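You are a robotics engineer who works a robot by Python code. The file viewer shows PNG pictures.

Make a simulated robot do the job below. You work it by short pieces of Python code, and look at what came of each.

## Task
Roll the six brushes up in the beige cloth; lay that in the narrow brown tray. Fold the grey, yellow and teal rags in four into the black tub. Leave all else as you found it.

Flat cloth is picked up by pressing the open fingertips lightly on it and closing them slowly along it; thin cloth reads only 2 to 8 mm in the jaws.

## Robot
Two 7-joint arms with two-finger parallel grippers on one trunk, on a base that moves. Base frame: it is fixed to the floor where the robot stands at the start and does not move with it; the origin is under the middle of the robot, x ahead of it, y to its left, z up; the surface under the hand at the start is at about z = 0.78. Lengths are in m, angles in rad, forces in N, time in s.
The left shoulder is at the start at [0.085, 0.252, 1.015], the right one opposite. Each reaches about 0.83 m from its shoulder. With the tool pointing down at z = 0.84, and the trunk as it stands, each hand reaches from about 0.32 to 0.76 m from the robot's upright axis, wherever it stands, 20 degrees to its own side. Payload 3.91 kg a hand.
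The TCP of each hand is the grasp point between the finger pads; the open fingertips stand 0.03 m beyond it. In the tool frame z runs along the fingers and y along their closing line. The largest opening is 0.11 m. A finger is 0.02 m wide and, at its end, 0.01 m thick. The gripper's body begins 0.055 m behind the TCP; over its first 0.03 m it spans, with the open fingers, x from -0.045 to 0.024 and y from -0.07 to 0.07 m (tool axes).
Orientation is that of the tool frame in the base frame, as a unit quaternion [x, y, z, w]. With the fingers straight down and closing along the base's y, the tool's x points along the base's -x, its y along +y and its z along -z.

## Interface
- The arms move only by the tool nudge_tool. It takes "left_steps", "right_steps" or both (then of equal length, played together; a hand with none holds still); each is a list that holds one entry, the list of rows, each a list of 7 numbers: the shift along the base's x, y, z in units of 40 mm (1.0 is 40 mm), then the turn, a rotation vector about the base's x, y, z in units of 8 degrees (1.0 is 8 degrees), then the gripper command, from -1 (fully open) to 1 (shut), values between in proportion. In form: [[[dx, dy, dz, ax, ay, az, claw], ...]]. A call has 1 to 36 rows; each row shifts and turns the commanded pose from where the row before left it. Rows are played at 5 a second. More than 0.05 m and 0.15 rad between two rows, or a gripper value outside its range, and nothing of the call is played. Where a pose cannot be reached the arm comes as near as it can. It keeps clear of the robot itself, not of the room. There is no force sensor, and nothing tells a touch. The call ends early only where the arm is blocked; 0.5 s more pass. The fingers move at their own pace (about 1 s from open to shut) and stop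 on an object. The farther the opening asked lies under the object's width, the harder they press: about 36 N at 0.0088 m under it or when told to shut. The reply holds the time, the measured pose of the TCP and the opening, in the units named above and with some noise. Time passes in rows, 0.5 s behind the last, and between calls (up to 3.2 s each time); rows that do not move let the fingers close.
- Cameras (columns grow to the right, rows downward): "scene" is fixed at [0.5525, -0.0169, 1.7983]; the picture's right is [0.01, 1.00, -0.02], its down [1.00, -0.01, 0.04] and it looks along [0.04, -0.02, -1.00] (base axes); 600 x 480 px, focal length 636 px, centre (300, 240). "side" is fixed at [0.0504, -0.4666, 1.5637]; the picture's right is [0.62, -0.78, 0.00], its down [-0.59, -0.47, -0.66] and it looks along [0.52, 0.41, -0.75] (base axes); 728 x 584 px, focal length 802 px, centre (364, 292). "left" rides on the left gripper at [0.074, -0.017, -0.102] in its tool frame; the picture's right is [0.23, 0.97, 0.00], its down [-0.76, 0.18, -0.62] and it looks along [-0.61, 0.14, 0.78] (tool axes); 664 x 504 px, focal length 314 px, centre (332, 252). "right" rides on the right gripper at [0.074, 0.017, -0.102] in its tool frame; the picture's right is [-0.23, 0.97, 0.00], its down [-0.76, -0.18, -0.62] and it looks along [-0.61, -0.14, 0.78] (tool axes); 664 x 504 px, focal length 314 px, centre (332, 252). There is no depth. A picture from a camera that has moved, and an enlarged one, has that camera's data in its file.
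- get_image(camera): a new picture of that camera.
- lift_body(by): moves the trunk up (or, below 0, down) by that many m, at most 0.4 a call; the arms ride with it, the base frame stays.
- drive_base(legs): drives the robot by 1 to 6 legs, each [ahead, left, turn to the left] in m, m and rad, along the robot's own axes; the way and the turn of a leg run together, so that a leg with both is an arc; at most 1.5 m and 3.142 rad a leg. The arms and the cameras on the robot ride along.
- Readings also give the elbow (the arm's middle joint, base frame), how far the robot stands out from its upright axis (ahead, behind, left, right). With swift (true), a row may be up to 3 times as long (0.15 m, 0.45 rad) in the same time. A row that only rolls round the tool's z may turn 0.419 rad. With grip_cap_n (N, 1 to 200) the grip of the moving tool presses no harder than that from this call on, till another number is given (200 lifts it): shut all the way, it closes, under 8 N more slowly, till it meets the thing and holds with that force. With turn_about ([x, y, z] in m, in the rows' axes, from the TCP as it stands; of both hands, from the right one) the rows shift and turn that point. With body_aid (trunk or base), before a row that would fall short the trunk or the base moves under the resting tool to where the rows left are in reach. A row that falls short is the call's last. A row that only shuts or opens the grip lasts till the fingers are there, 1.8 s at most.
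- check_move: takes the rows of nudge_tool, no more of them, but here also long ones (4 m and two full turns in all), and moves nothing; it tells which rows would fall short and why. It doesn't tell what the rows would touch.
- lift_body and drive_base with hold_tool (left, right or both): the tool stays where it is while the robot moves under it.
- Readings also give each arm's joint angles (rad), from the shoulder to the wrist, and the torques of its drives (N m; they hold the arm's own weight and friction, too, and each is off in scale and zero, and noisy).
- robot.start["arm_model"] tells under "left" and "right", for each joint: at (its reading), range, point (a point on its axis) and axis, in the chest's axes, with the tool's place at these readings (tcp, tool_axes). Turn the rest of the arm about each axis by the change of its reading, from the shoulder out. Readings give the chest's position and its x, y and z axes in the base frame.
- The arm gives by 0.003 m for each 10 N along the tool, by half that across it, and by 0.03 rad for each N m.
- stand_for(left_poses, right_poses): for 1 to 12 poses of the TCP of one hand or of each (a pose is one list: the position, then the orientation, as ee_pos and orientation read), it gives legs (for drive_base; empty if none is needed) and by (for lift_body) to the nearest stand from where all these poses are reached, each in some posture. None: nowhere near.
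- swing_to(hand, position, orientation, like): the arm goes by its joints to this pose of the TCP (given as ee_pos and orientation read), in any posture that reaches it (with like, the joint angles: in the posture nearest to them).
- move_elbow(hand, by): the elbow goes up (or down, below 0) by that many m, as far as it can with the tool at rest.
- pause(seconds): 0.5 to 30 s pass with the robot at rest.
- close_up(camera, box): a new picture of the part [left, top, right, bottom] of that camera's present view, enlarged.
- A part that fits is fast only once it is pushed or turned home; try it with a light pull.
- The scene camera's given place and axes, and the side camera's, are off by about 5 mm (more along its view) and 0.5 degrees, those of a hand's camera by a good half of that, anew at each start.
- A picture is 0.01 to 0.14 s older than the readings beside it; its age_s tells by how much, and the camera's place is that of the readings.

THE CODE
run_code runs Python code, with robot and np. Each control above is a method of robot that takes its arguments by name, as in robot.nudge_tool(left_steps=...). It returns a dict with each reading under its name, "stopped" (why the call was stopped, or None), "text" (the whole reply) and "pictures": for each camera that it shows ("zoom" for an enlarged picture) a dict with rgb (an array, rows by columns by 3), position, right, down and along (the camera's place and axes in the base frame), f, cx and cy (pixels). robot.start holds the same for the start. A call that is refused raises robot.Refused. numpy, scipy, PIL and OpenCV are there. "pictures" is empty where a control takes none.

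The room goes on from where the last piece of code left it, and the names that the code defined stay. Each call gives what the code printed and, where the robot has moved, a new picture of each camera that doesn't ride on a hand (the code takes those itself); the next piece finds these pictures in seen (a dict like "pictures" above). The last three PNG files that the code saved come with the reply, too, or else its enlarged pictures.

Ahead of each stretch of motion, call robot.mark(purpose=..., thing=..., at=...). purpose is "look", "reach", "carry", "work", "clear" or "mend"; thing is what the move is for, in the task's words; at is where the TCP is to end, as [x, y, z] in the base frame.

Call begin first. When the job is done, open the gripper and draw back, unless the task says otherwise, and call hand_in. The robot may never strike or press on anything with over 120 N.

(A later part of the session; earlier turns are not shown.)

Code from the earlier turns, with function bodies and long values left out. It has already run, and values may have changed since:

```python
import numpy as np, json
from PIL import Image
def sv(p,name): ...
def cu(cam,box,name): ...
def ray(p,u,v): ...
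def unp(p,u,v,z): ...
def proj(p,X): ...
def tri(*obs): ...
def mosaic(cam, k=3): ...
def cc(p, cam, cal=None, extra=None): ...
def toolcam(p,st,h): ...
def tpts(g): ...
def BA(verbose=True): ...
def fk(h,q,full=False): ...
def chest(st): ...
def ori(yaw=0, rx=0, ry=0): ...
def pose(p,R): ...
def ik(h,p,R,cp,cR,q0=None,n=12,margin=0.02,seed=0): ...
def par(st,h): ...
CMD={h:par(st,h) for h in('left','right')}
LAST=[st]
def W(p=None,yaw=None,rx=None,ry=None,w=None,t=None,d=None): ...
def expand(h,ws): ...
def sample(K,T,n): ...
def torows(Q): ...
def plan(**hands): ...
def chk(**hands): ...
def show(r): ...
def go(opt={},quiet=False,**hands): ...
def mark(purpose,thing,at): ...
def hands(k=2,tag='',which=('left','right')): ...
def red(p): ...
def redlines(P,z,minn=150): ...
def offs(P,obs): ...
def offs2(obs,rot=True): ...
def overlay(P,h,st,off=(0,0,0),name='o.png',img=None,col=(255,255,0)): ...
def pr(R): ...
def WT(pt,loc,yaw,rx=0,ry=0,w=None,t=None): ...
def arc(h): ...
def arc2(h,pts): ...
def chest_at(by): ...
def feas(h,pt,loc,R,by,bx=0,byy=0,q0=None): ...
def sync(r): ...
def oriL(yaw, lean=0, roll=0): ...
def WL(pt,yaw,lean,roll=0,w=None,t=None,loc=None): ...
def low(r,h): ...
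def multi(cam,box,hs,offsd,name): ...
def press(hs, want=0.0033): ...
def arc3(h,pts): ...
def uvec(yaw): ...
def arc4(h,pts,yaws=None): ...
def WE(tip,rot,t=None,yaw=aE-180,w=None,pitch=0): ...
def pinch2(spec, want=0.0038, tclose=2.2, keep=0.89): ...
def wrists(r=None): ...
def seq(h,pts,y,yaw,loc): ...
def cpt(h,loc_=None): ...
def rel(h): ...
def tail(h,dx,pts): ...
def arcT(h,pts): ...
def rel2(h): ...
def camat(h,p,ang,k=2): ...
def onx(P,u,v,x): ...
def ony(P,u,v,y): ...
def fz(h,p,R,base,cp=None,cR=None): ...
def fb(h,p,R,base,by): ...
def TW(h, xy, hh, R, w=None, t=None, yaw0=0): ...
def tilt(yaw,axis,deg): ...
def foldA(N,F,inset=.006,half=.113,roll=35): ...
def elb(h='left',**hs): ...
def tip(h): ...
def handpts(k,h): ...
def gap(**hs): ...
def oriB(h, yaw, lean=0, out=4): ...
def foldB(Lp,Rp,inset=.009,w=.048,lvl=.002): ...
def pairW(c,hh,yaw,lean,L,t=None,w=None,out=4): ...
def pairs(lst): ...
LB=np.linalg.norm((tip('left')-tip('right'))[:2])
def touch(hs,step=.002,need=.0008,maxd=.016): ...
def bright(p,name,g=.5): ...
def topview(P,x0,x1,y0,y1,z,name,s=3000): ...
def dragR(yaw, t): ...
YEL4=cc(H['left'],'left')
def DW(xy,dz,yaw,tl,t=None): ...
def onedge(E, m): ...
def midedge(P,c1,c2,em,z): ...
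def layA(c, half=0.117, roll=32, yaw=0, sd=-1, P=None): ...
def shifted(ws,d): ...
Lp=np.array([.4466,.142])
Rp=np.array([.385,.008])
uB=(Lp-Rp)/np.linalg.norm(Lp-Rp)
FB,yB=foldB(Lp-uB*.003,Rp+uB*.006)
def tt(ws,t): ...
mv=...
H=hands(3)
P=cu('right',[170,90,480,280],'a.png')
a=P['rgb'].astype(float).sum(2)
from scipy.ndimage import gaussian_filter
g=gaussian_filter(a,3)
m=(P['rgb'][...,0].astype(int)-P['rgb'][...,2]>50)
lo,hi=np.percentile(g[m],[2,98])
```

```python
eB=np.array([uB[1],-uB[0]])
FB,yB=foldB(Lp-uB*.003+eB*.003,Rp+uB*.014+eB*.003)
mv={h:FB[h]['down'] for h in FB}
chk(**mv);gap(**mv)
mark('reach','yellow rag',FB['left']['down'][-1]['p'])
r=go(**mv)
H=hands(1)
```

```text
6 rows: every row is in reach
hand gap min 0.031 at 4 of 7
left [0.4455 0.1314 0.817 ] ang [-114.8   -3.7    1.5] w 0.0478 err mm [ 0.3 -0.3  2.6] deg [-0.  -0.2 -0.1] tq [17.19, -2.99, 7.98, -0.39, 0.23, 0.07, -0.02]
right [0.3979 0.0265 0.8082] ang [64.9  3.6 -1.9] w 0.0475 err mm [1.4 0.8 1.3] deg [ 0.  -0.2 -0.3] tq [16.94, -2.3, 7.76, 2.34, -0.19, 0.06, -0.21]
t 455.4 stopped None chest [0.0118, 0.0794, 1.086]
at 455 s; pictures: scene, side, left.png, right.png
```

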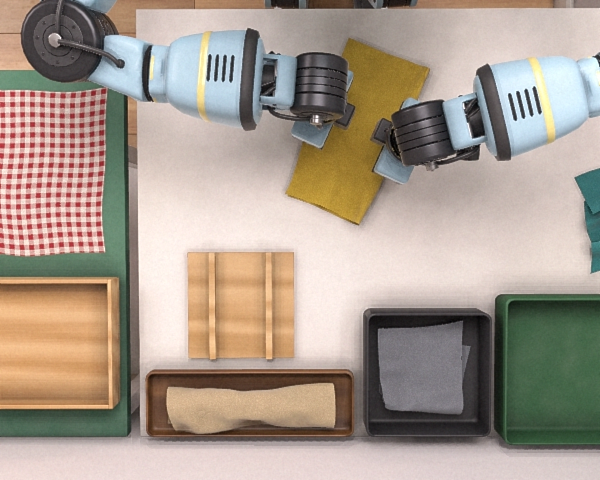

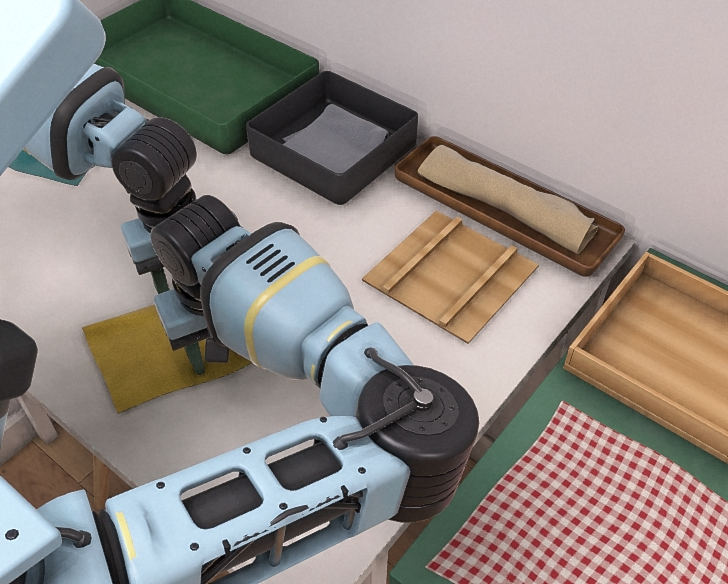

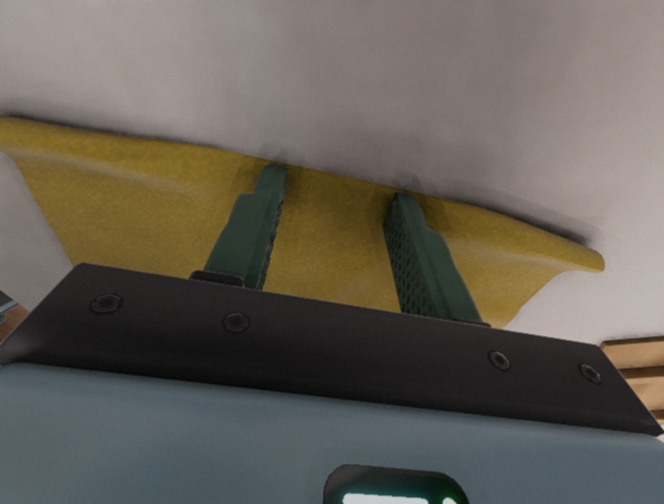

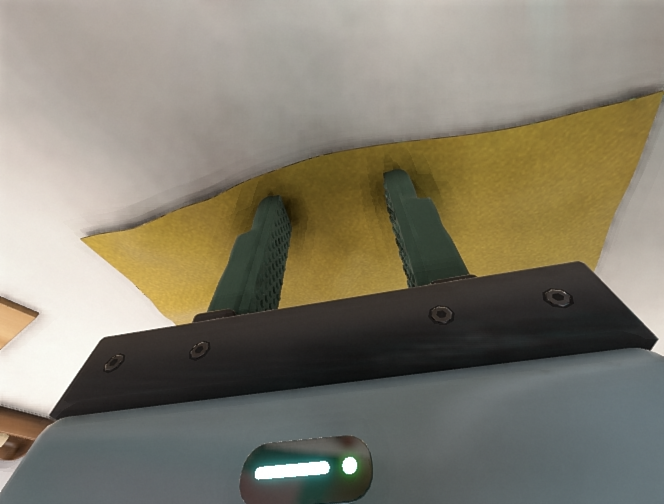

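```python
mark('work','yellow rag',CMD['left'][:3])
r=pinch2({'left':(0,0),'right':(0,0)},want=.0041,tclose=2.4)
H=hands(2)
```

```text
14 rows: every row is in reach
left [0.4449 0.1314 0.8167] ang [-114.5   -3.9    1.3] w 0.0032 err mm [-0.3 -0.3  3.8] deg [-0.2 -0.3  0.3] tq [16.11, -1.9, 7.26, -0.68, -0.11, -0.07, 0.0]
right [0.3974 0.027  0.8082] ang [65.3  3.9 -1.6] w 0.0057 err mm [0.9 1.3 4.1] deg [0.2 0.1 0. ] tq [14.95, -0.22, 5.61, 1.73, -0.13, -0.3, -0.24]
t 469.2 stopped None chest [0.0111, 0.0794, 1.086]
at 469 s; pictures: scene, side, left.png, right.png
```

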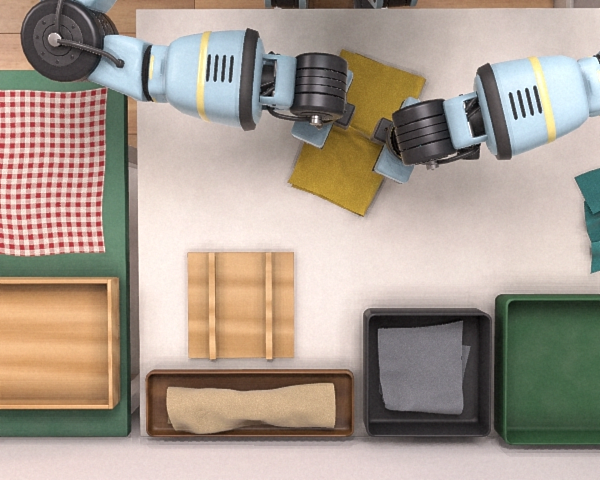

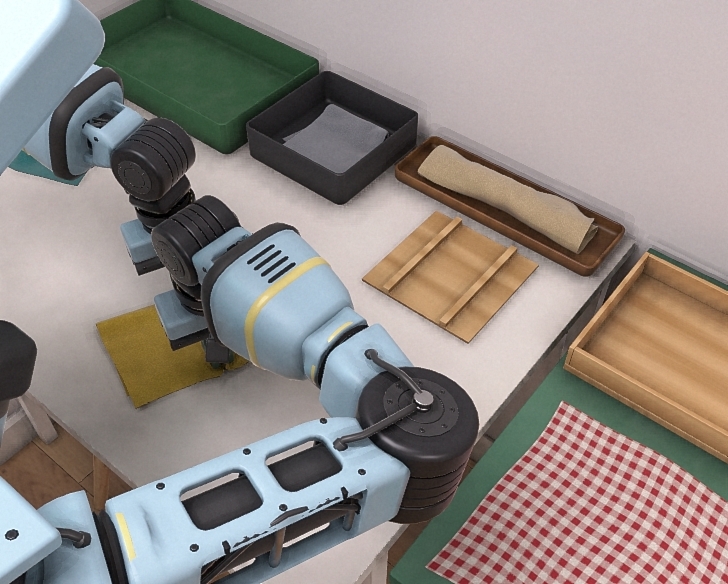

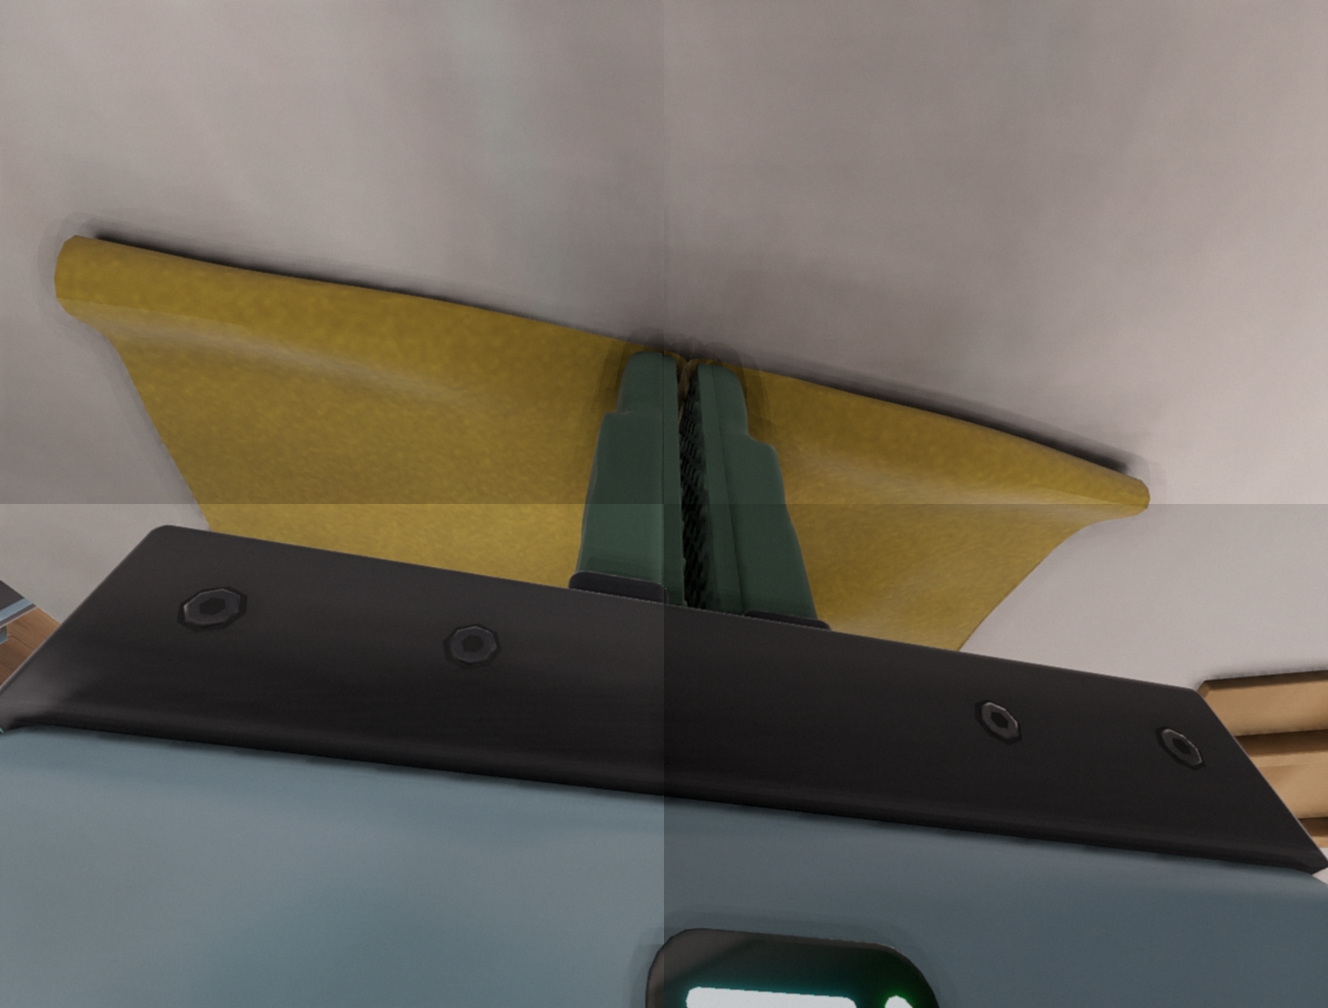

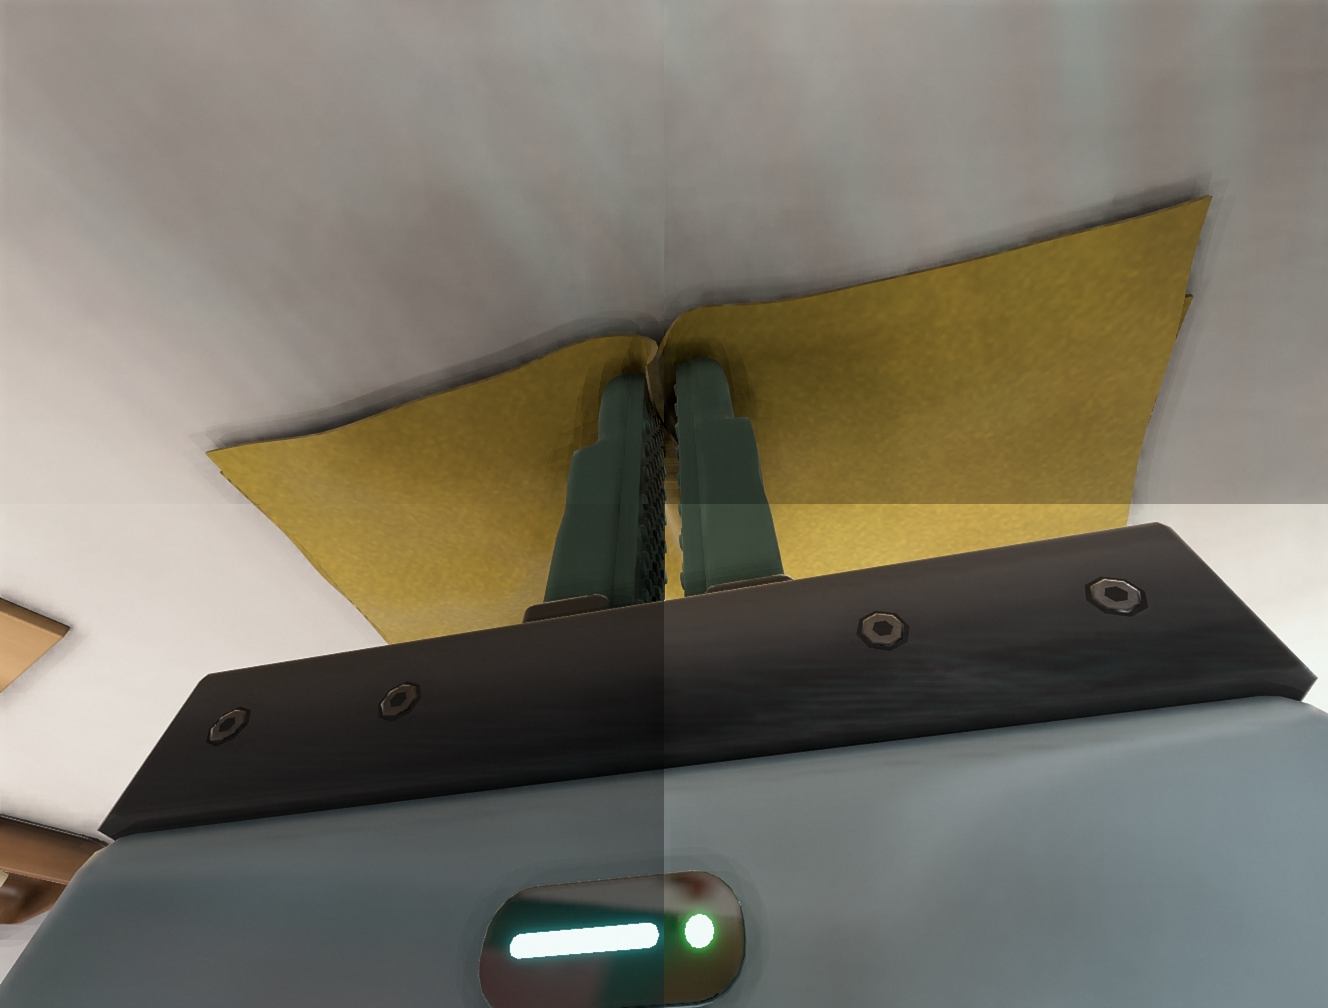

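```python
tl,tr_=tip('left'),tip('right');LB=np.linalg.norm((tl-tr_)[:2]);cB=(tl+tr_)[:2]/2;print(LB,cB,yB)
base=np.array([-.0465,.0805]);stand=np.array([.07,.165]);yT2=.1850
cT=np.array([.715,yT2])-stand+base;print(cT)
mv=pairs([pairW(cB,.03,yB,0,LB,t=.8),pairW(cB+[.004,0],.12,yB,0,LB,t=1.2),pairW(cB*.6+cT*.4,.195,yB*.55,0,LB,t=1.2),pairW(cT,.215,0,0,LB,t=1.6)])
rr=chk(**mv);gap(**mv);o=elb(**mv)
print({k:v for k,v in LAST[0].items() if 'base' in k or 'stand' in k})
```

```text
0.11248071060311578 [0.4208 0.0787] -24.68831240341848
[0.5985 0.1005]
24 rows: every row is in reach
hand gap min 0.031 at 20 of 25
left elbow y max 0.432 end [0.35  0.348 1.167] z min 1.073 wrist y max 0.172
{'stands out': [0.55, 0.31, 0.42, 0.42]}
at 469 s; pictures: scene, side
```

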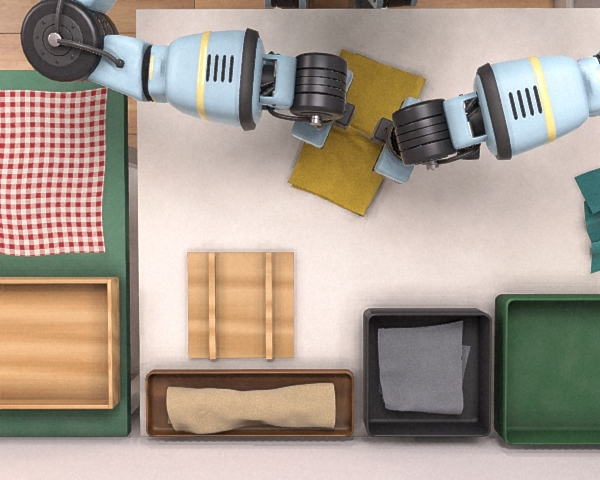

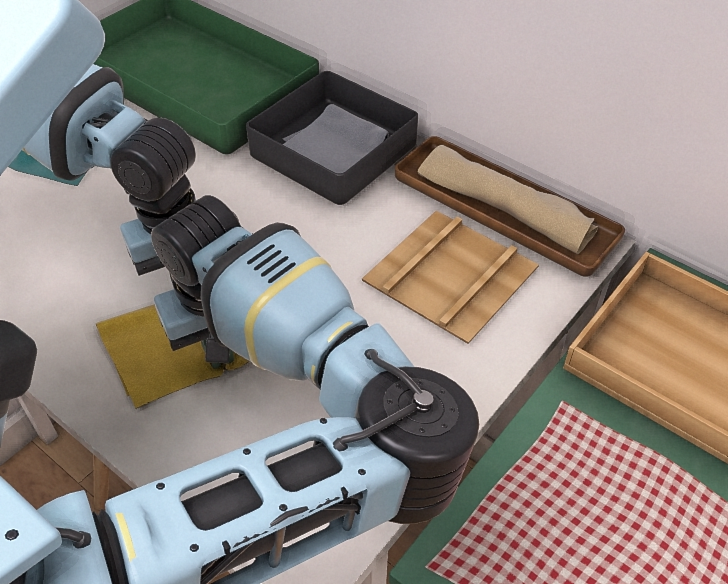

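```python
mark('carry','yellow rag',mv['left'][-1]['p'])
r=go(**mv)
H=hands(2)
```

```text
left [0.5989 0.1589 1.0301] ang [-90.1  -4.1   0. ] w 0.003 err mm [0.4 0.1 0.2] deg [-0.1 -0.  -0.1] tq [24.07, -1.48, 7.91, -1.91, -0.12, 0.04, 0.07]
right [0.5995 0.0434 1.0216] ang [89.7  4.   0.1] w 0.003 err mm [ 1.   1.2 -0.8] deg [-0.   0.1 -0.3] tq [24.1, 0.31, 5.47, 2.07, -0.15, 0.16, -0.26]
t 474.4 stopped None chest [0.012, 0.0795, 1.0869]
at 475 s; pictures: scene, side, left.png, right.png
```

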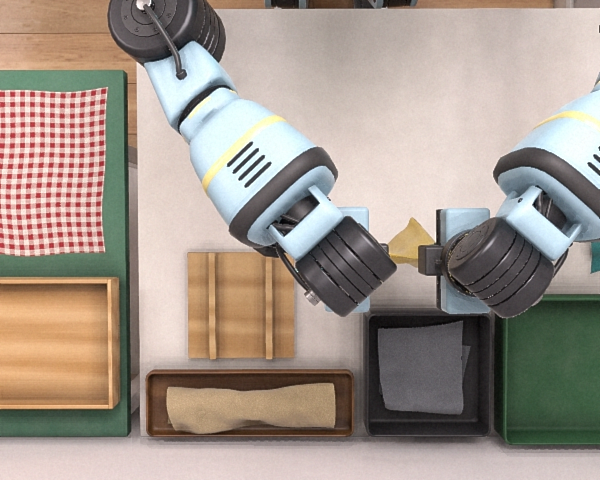

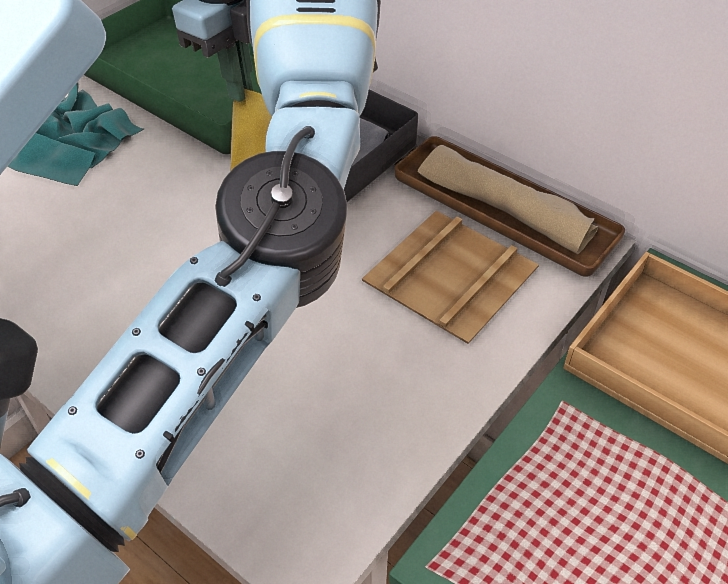

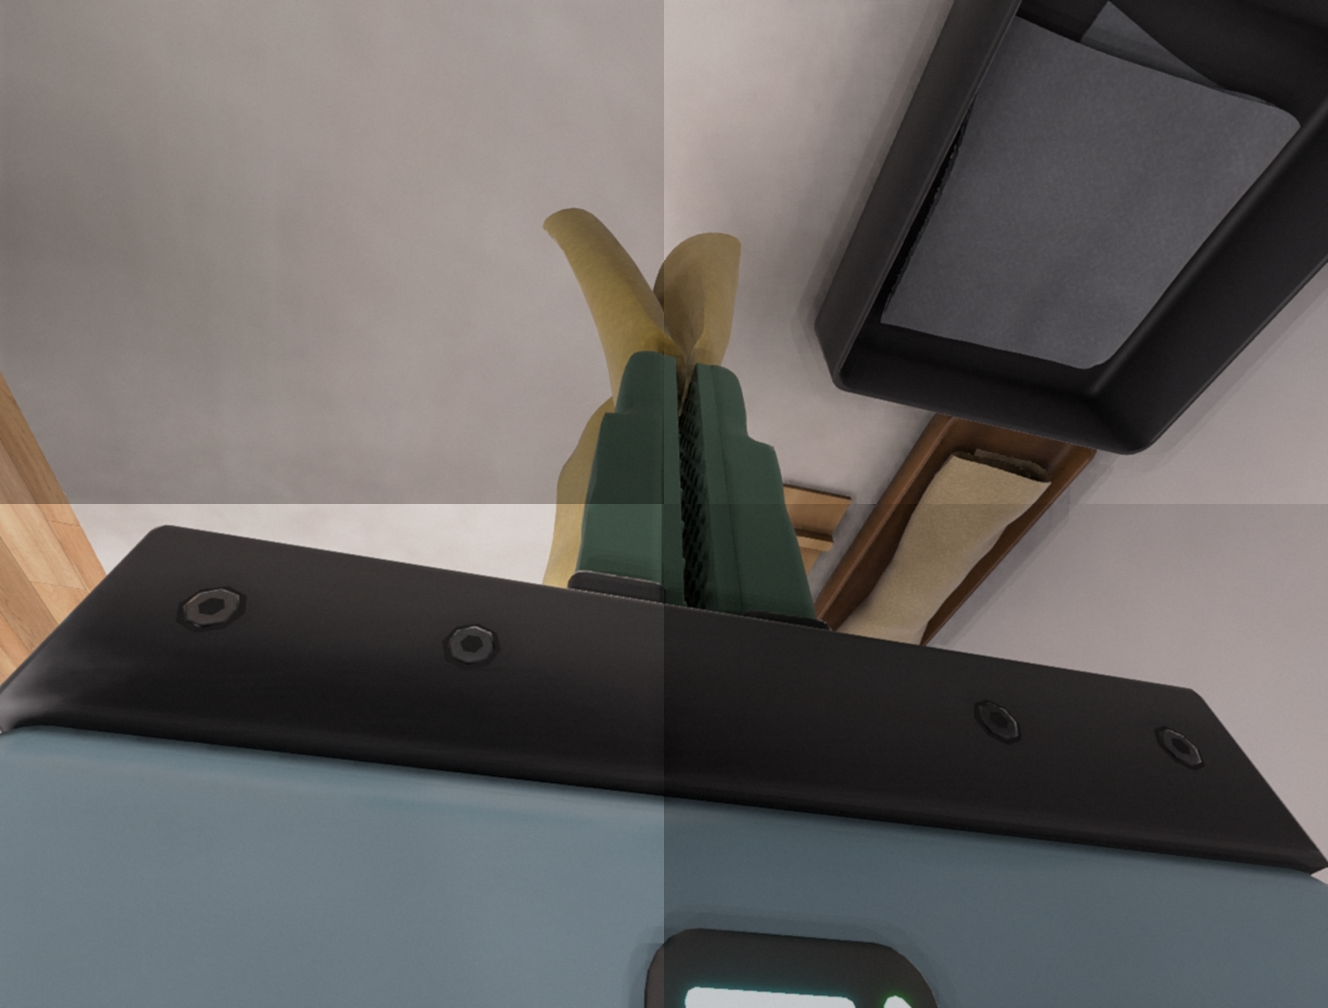

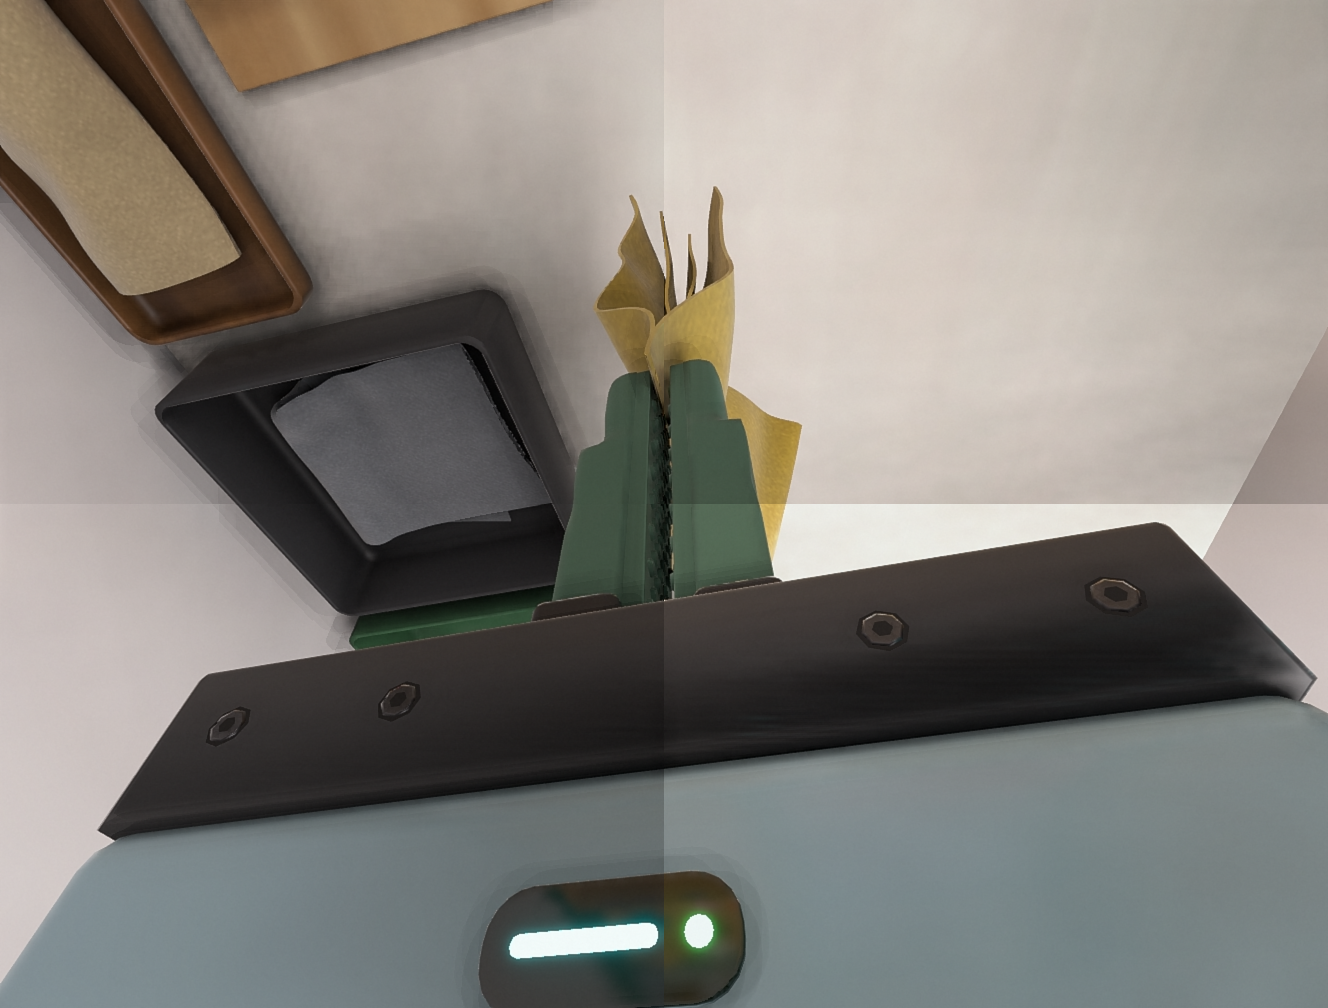

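```python
A=cu('scene',[360,190,470,290],'a.png');B=cu('side',[190,60,330,200],'b.png');C=cu('right',[250,70,430,270],'c.png')
```

```text
at 475 s; pictures: a.png, b.png, c.png
```

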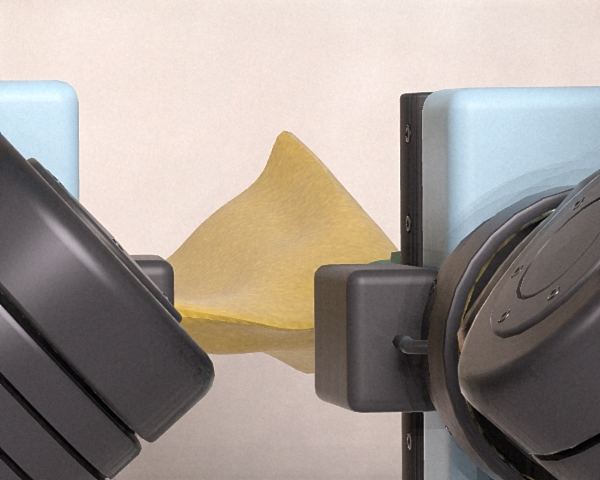

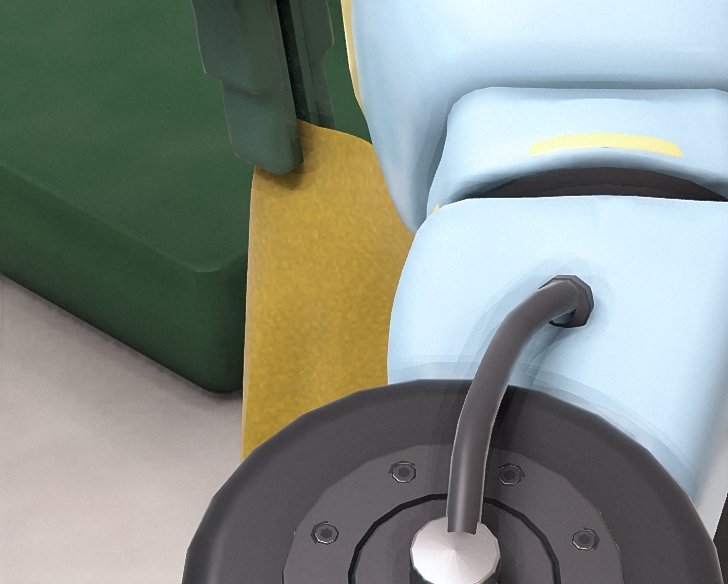

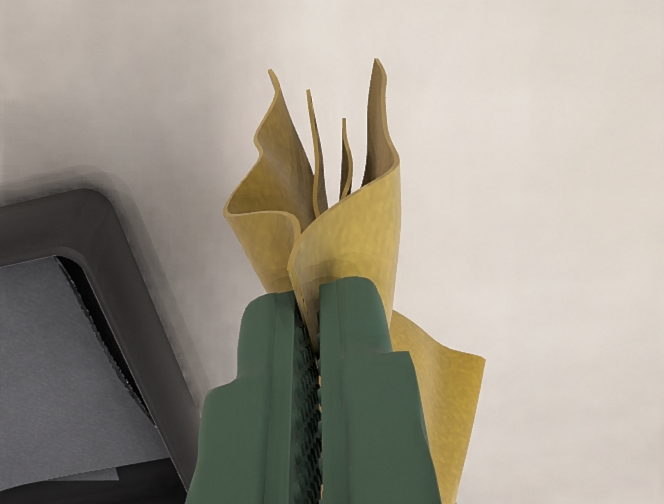

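```python
print('apex',tri((H['right'],801,426),(A,285,131)))
for n,uv in(('L near',(546,222)),('L near b',(580,208)),('L far',(740,240)),('L far b',(700,234)),('L apex?',(560,470))):
    print(n,[unp(H['left'],*uv,z).round(3) for z in(.865,.88,.9)])
for n,uv in(('R near outer',(716,188)),('R near inner',(690,235)),('R far inner',(662,212)),('R far outer',(632,196)),('apex',(801,426))):
    print(n,[unp(H['right'],*uv,z).round(3) for z in(.86,.875,.9)])
print(tip('left'),tip('right'))
```

```text
apex (array([0.5559, 0.1256, 0.9043]), [0.0022, 0.0022])
L near [array([0.55 , 0.143, 0.865]), array([0.552, 0.149, 0.88 ]), array([0.554, 0.156, 0.9  ])]
L near b [array([0.563, 0.152, 0.865]), array([0.564, 0.157, 0.88 ]), array([0.565, 0.163, 0.9  ])]
L far [array([0.628, 0.154, 0.865]), array([0.625, 0.159, 0.88 ]), array([0.622, 0.166, 0.9  ])]
L far b [array([0.611, 0.153, 0.865]), array([0.61 , 0.158, 0.88 ]), array([0.607, 0.164, 0.9  ])]
L apex? [array([0.57 , 0.016, 0.865]), array([0.571, 0.029, 0.88 ]), array([0.572, 0.046, 0.9  ])]
R near outer [array([0.575, 0.04 , 0.86 ]), array([0.575, 0.035, 0.875]), array([0.576, 0.028, 0.9  ])]
R near inner [array([0.588, 0.054, 0.86 ]), array([0.588, 0.049, 0.875]), array([0.587, 0.04 , 0.9  ])]
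R far inner [array([0.597, 0.043, 0.86 ]), array([0.596, 0.039, 0.875]), array([0.595, 0.031, 0.9  ])]
R far outer [array([0.607, 0.035, 0.86 ]), array([0.606, 0.031, 0.875]), array([0.603, 0.024, 0.9  ])]
apex [array([0.553, 0.16 , 0.86 ]), array([0.555, 0.148, 0.875]), array([0.558, 0.129, 0.9  ])]
[0.5985 0.1567 1.    ] [0.5985 0.0443 0.9925]
at 475 s; pictures: none, as the robot has not moved
```

```python
mark('carry','yellow rag',CMD['left'][:3])
r=robot.drive_base(legs=[[.1245,.0845,0]],hold_tool='both');print(r['text'][:600]);print(r['stopped']);sync(r);show(r)
```

```text
clock: 479.0
left_ee_pos: [0.5991, 0.1593, 1.0298]
left_orientation: [0.707, 0.706, -0.023, 0.023]
left_grip_width: 0.003
left_joint angles: [2.454, 0.194, -1.606, 1.41, 1.913, -1.592, -0.346]
left_joint torques: [20.31, -0.12, 9.72, -2.86, -0.08, 0.08, 0.02]
left_elbow: [0.469, 0.4491, 1.1851]
right_ee_pos: [0.6005, 0.0435, 1.0218]
right_orientation: [-0.707, 0.707, 0.026, 0.025]
right_grip_width: 0.003
right_joint angles: [2.192, 0.499, -1.265, 1.635, 1.695, -1.841, -0.403]
right_joint torques: [19.94, -1.05, 8.48, 0.35, -0.02, 0.06, -0.22]
right_elbow: [0.457, -0.223, 1.108]
trunk travel le
None
left [0.5991 0.1593 1.0298] ang [-90.1  -3.7   0. ] w 0.003 err mm [0. 0. 0.] deg [-0.  0.  0.] tq [20.31, -0.12, 9.72, -2.86, -0.08, 0.08, 0.02]
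right [0.6005 0.0435 1.0218] ang [90.   4.1  0.1] w 0.003 err mm [0. 0. 0.] deg [ 0.  0. -0.] tq [19.94, -1.05, 8.48, 0.35, -0.02, 0.06, -0.22]
t 479.0 stopped None chest [0.1373, 0.164, 1.0867]
at 479 s; pictures: scene, side
```

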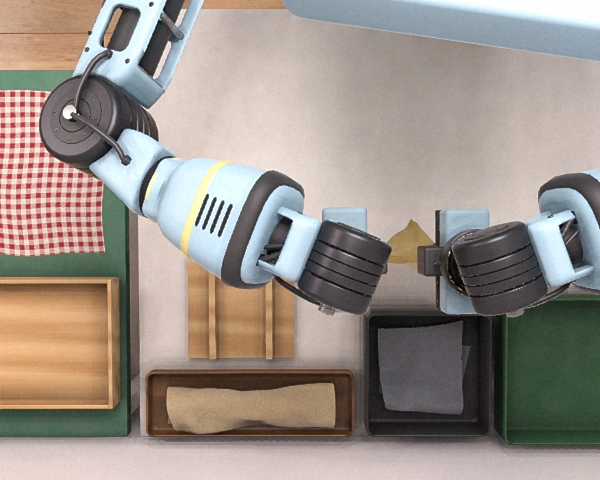

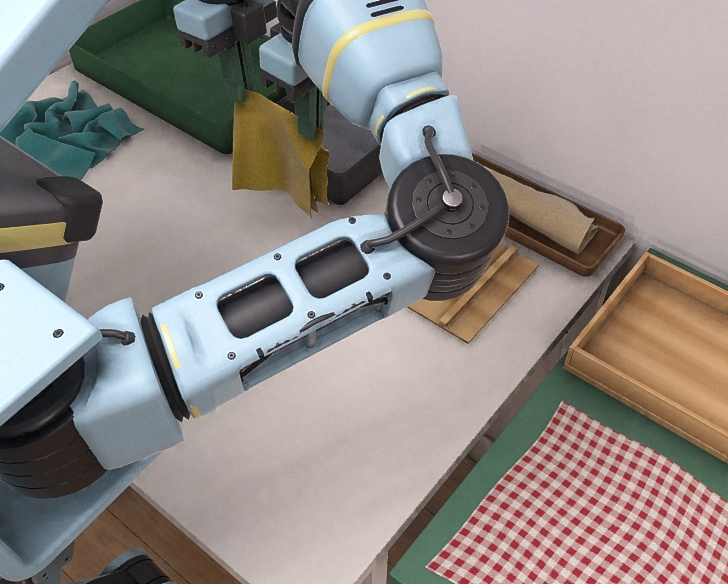

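```python
yT2=.185
def sw(x,hh,lean,t,y=None,w=None):return pairW([x,yT2 if y is None else y],hh,0,lean,LB,t=t,w=w)
S1=[sw(.625,.185,0,1.2,y=.165),sw(.66,.158,0,1.0),sw(.705,.132,0,1.0),sw(.75,.105,-6,1.0)]
S2=[sw(.79,.078,-13,1.0),sw(.82,.052,-20,1.2)]
mv=pairs(S1+S2);chk(**mv);gap(**mv);o=elb(**mv)
B=cu('side',[200,60,400,230],'b.png')
```

```text
32 rows: every row is in reach
hand gap min 0.03 at 0 of 33
left elbow y max 0.505 end [0.489 0.426 1.078] z min 1.078 wrist y max 0.257
at 480 s; pictures: scene, side, b.png
```

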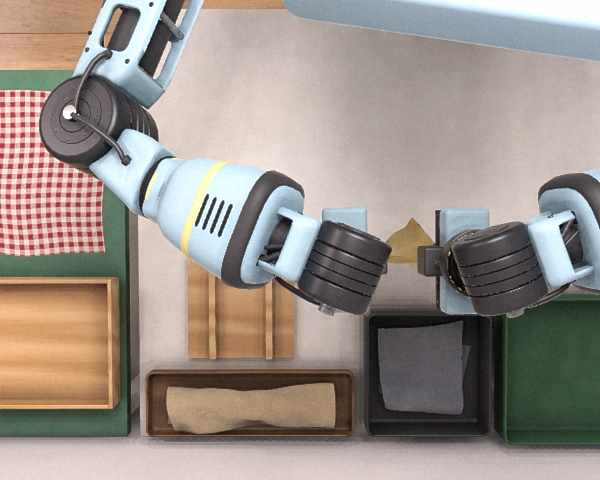

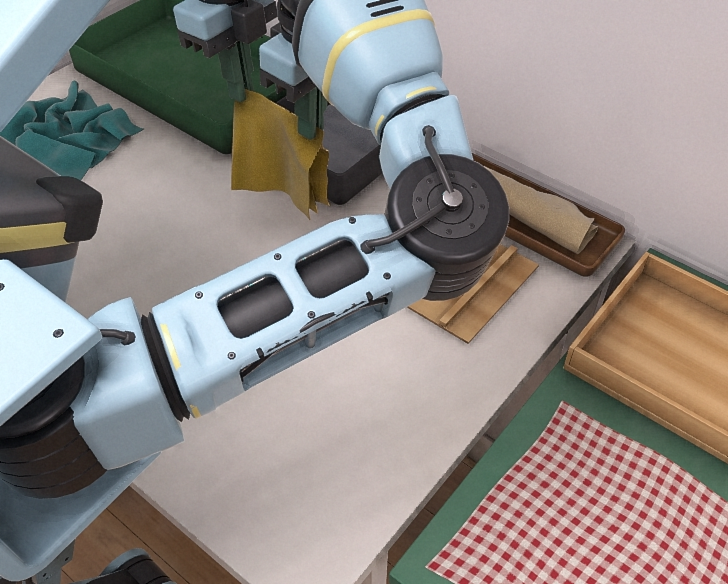

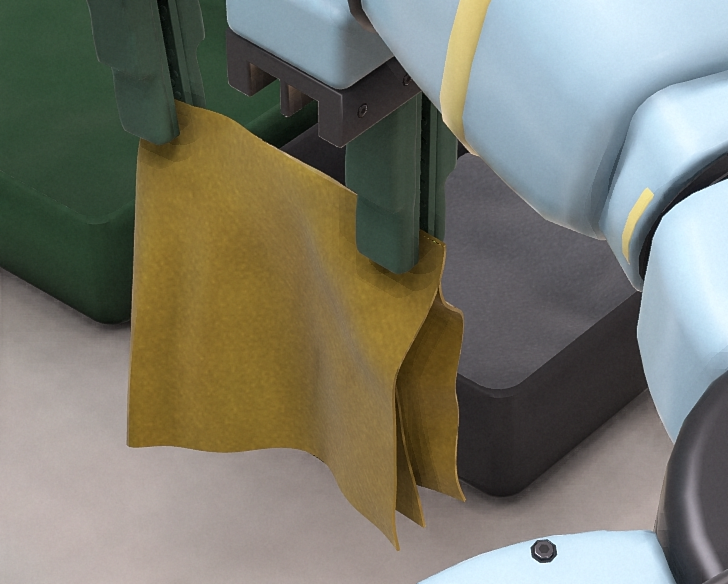

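```python
mark('carry','yellow rag',S2[-1]['left']['p'])
r=go(**pairs(S1))
H=hands(1);B=cu('side',[230,50,430,220],'b.png')
```

```text
left [0.7461 0.2427 0.9192] ang [-90.   -4.   -6.1] w 0.003 err mm [-0.8 -0.6 -0.6] deg [ 0.  -0.1 -0. ] tq [24.19, -1.32, 8.59, -1.97, -0.18, 0.15, 0.07]
right [0.7459 0.1257 0.9122] ang [90.   3.9 -5.7] w 0.0027 err mm [-1.  -1.  -0.1] deg [-0.1  0.3 -0. ] tq [23.78, -1.13, 7.31, 1.05, -0.24, 0.05, -0.32]
t 484.8 stopped None chest [0.1372, 0.1637, 1.0856]
at 485 s; pictures: scene, side, left.png, right.png, b.png
```

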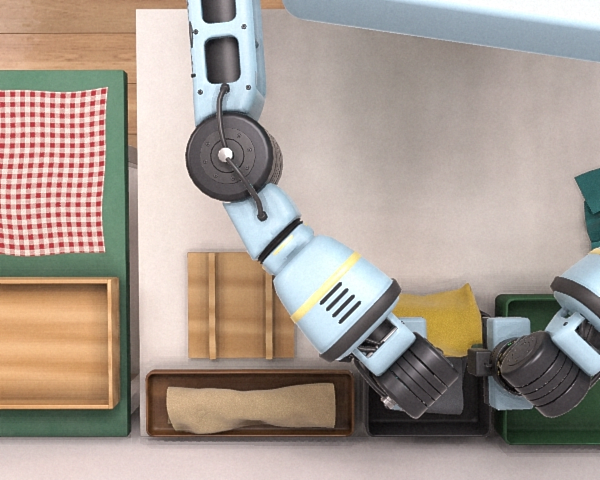

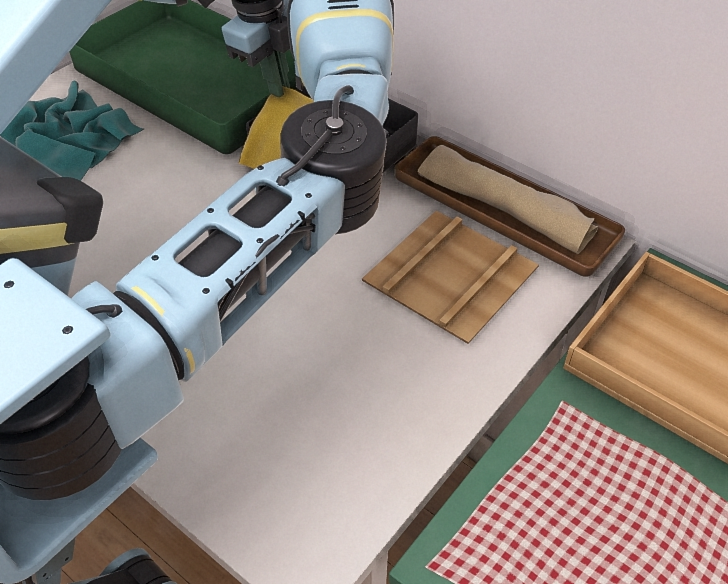

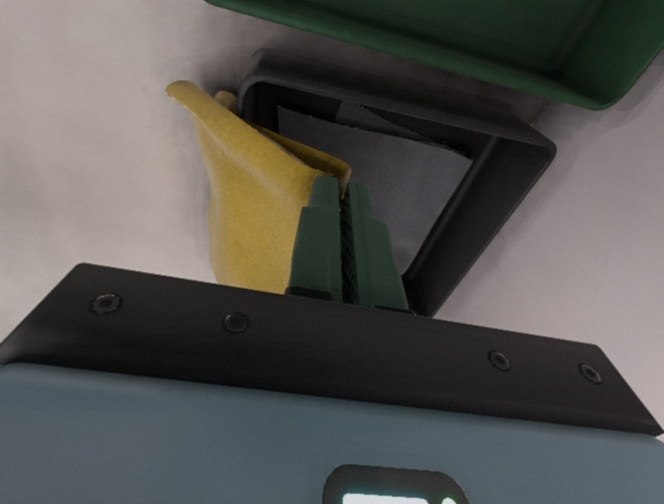

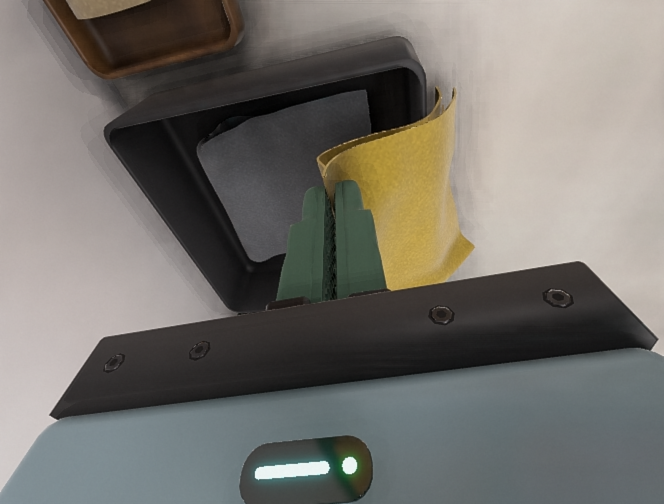

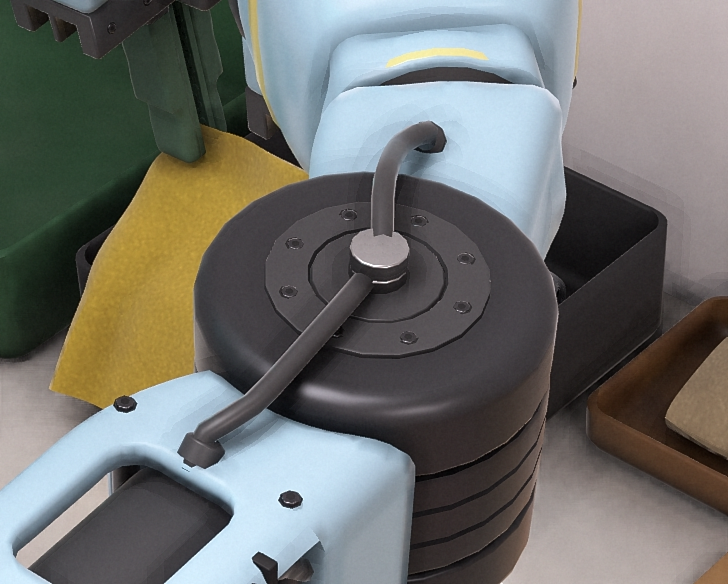

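```python
r=go(**pairs(S2))
H=hands(2)
```

```text
left [0.8096 0.2434 0.8646] ang [-89.9  -4.1 -19.7] w 0.003 err mm [-0.2  0.1 -0.5] deg [-0.1  0.3  0.1] tq [24.93, -2.12, 7.65, -1.44, -0.27, 0.33, 0.04]
right [0.8079 0.1263 0.8576] ang [ 90.    4.  -19.8] w 0.0027 err mm [-1.9 -0.4 -0. ] deg [ 0.   0.2 -0. ] tq [24.55, -1.49, 5.52, 1.77, -0.41, 0.5, -0.23]
t 487.4 stopped None chest [0.1373, 0.1637, 1.0856]
at 487 s; pictures: scene, side, left.png, right.png
```

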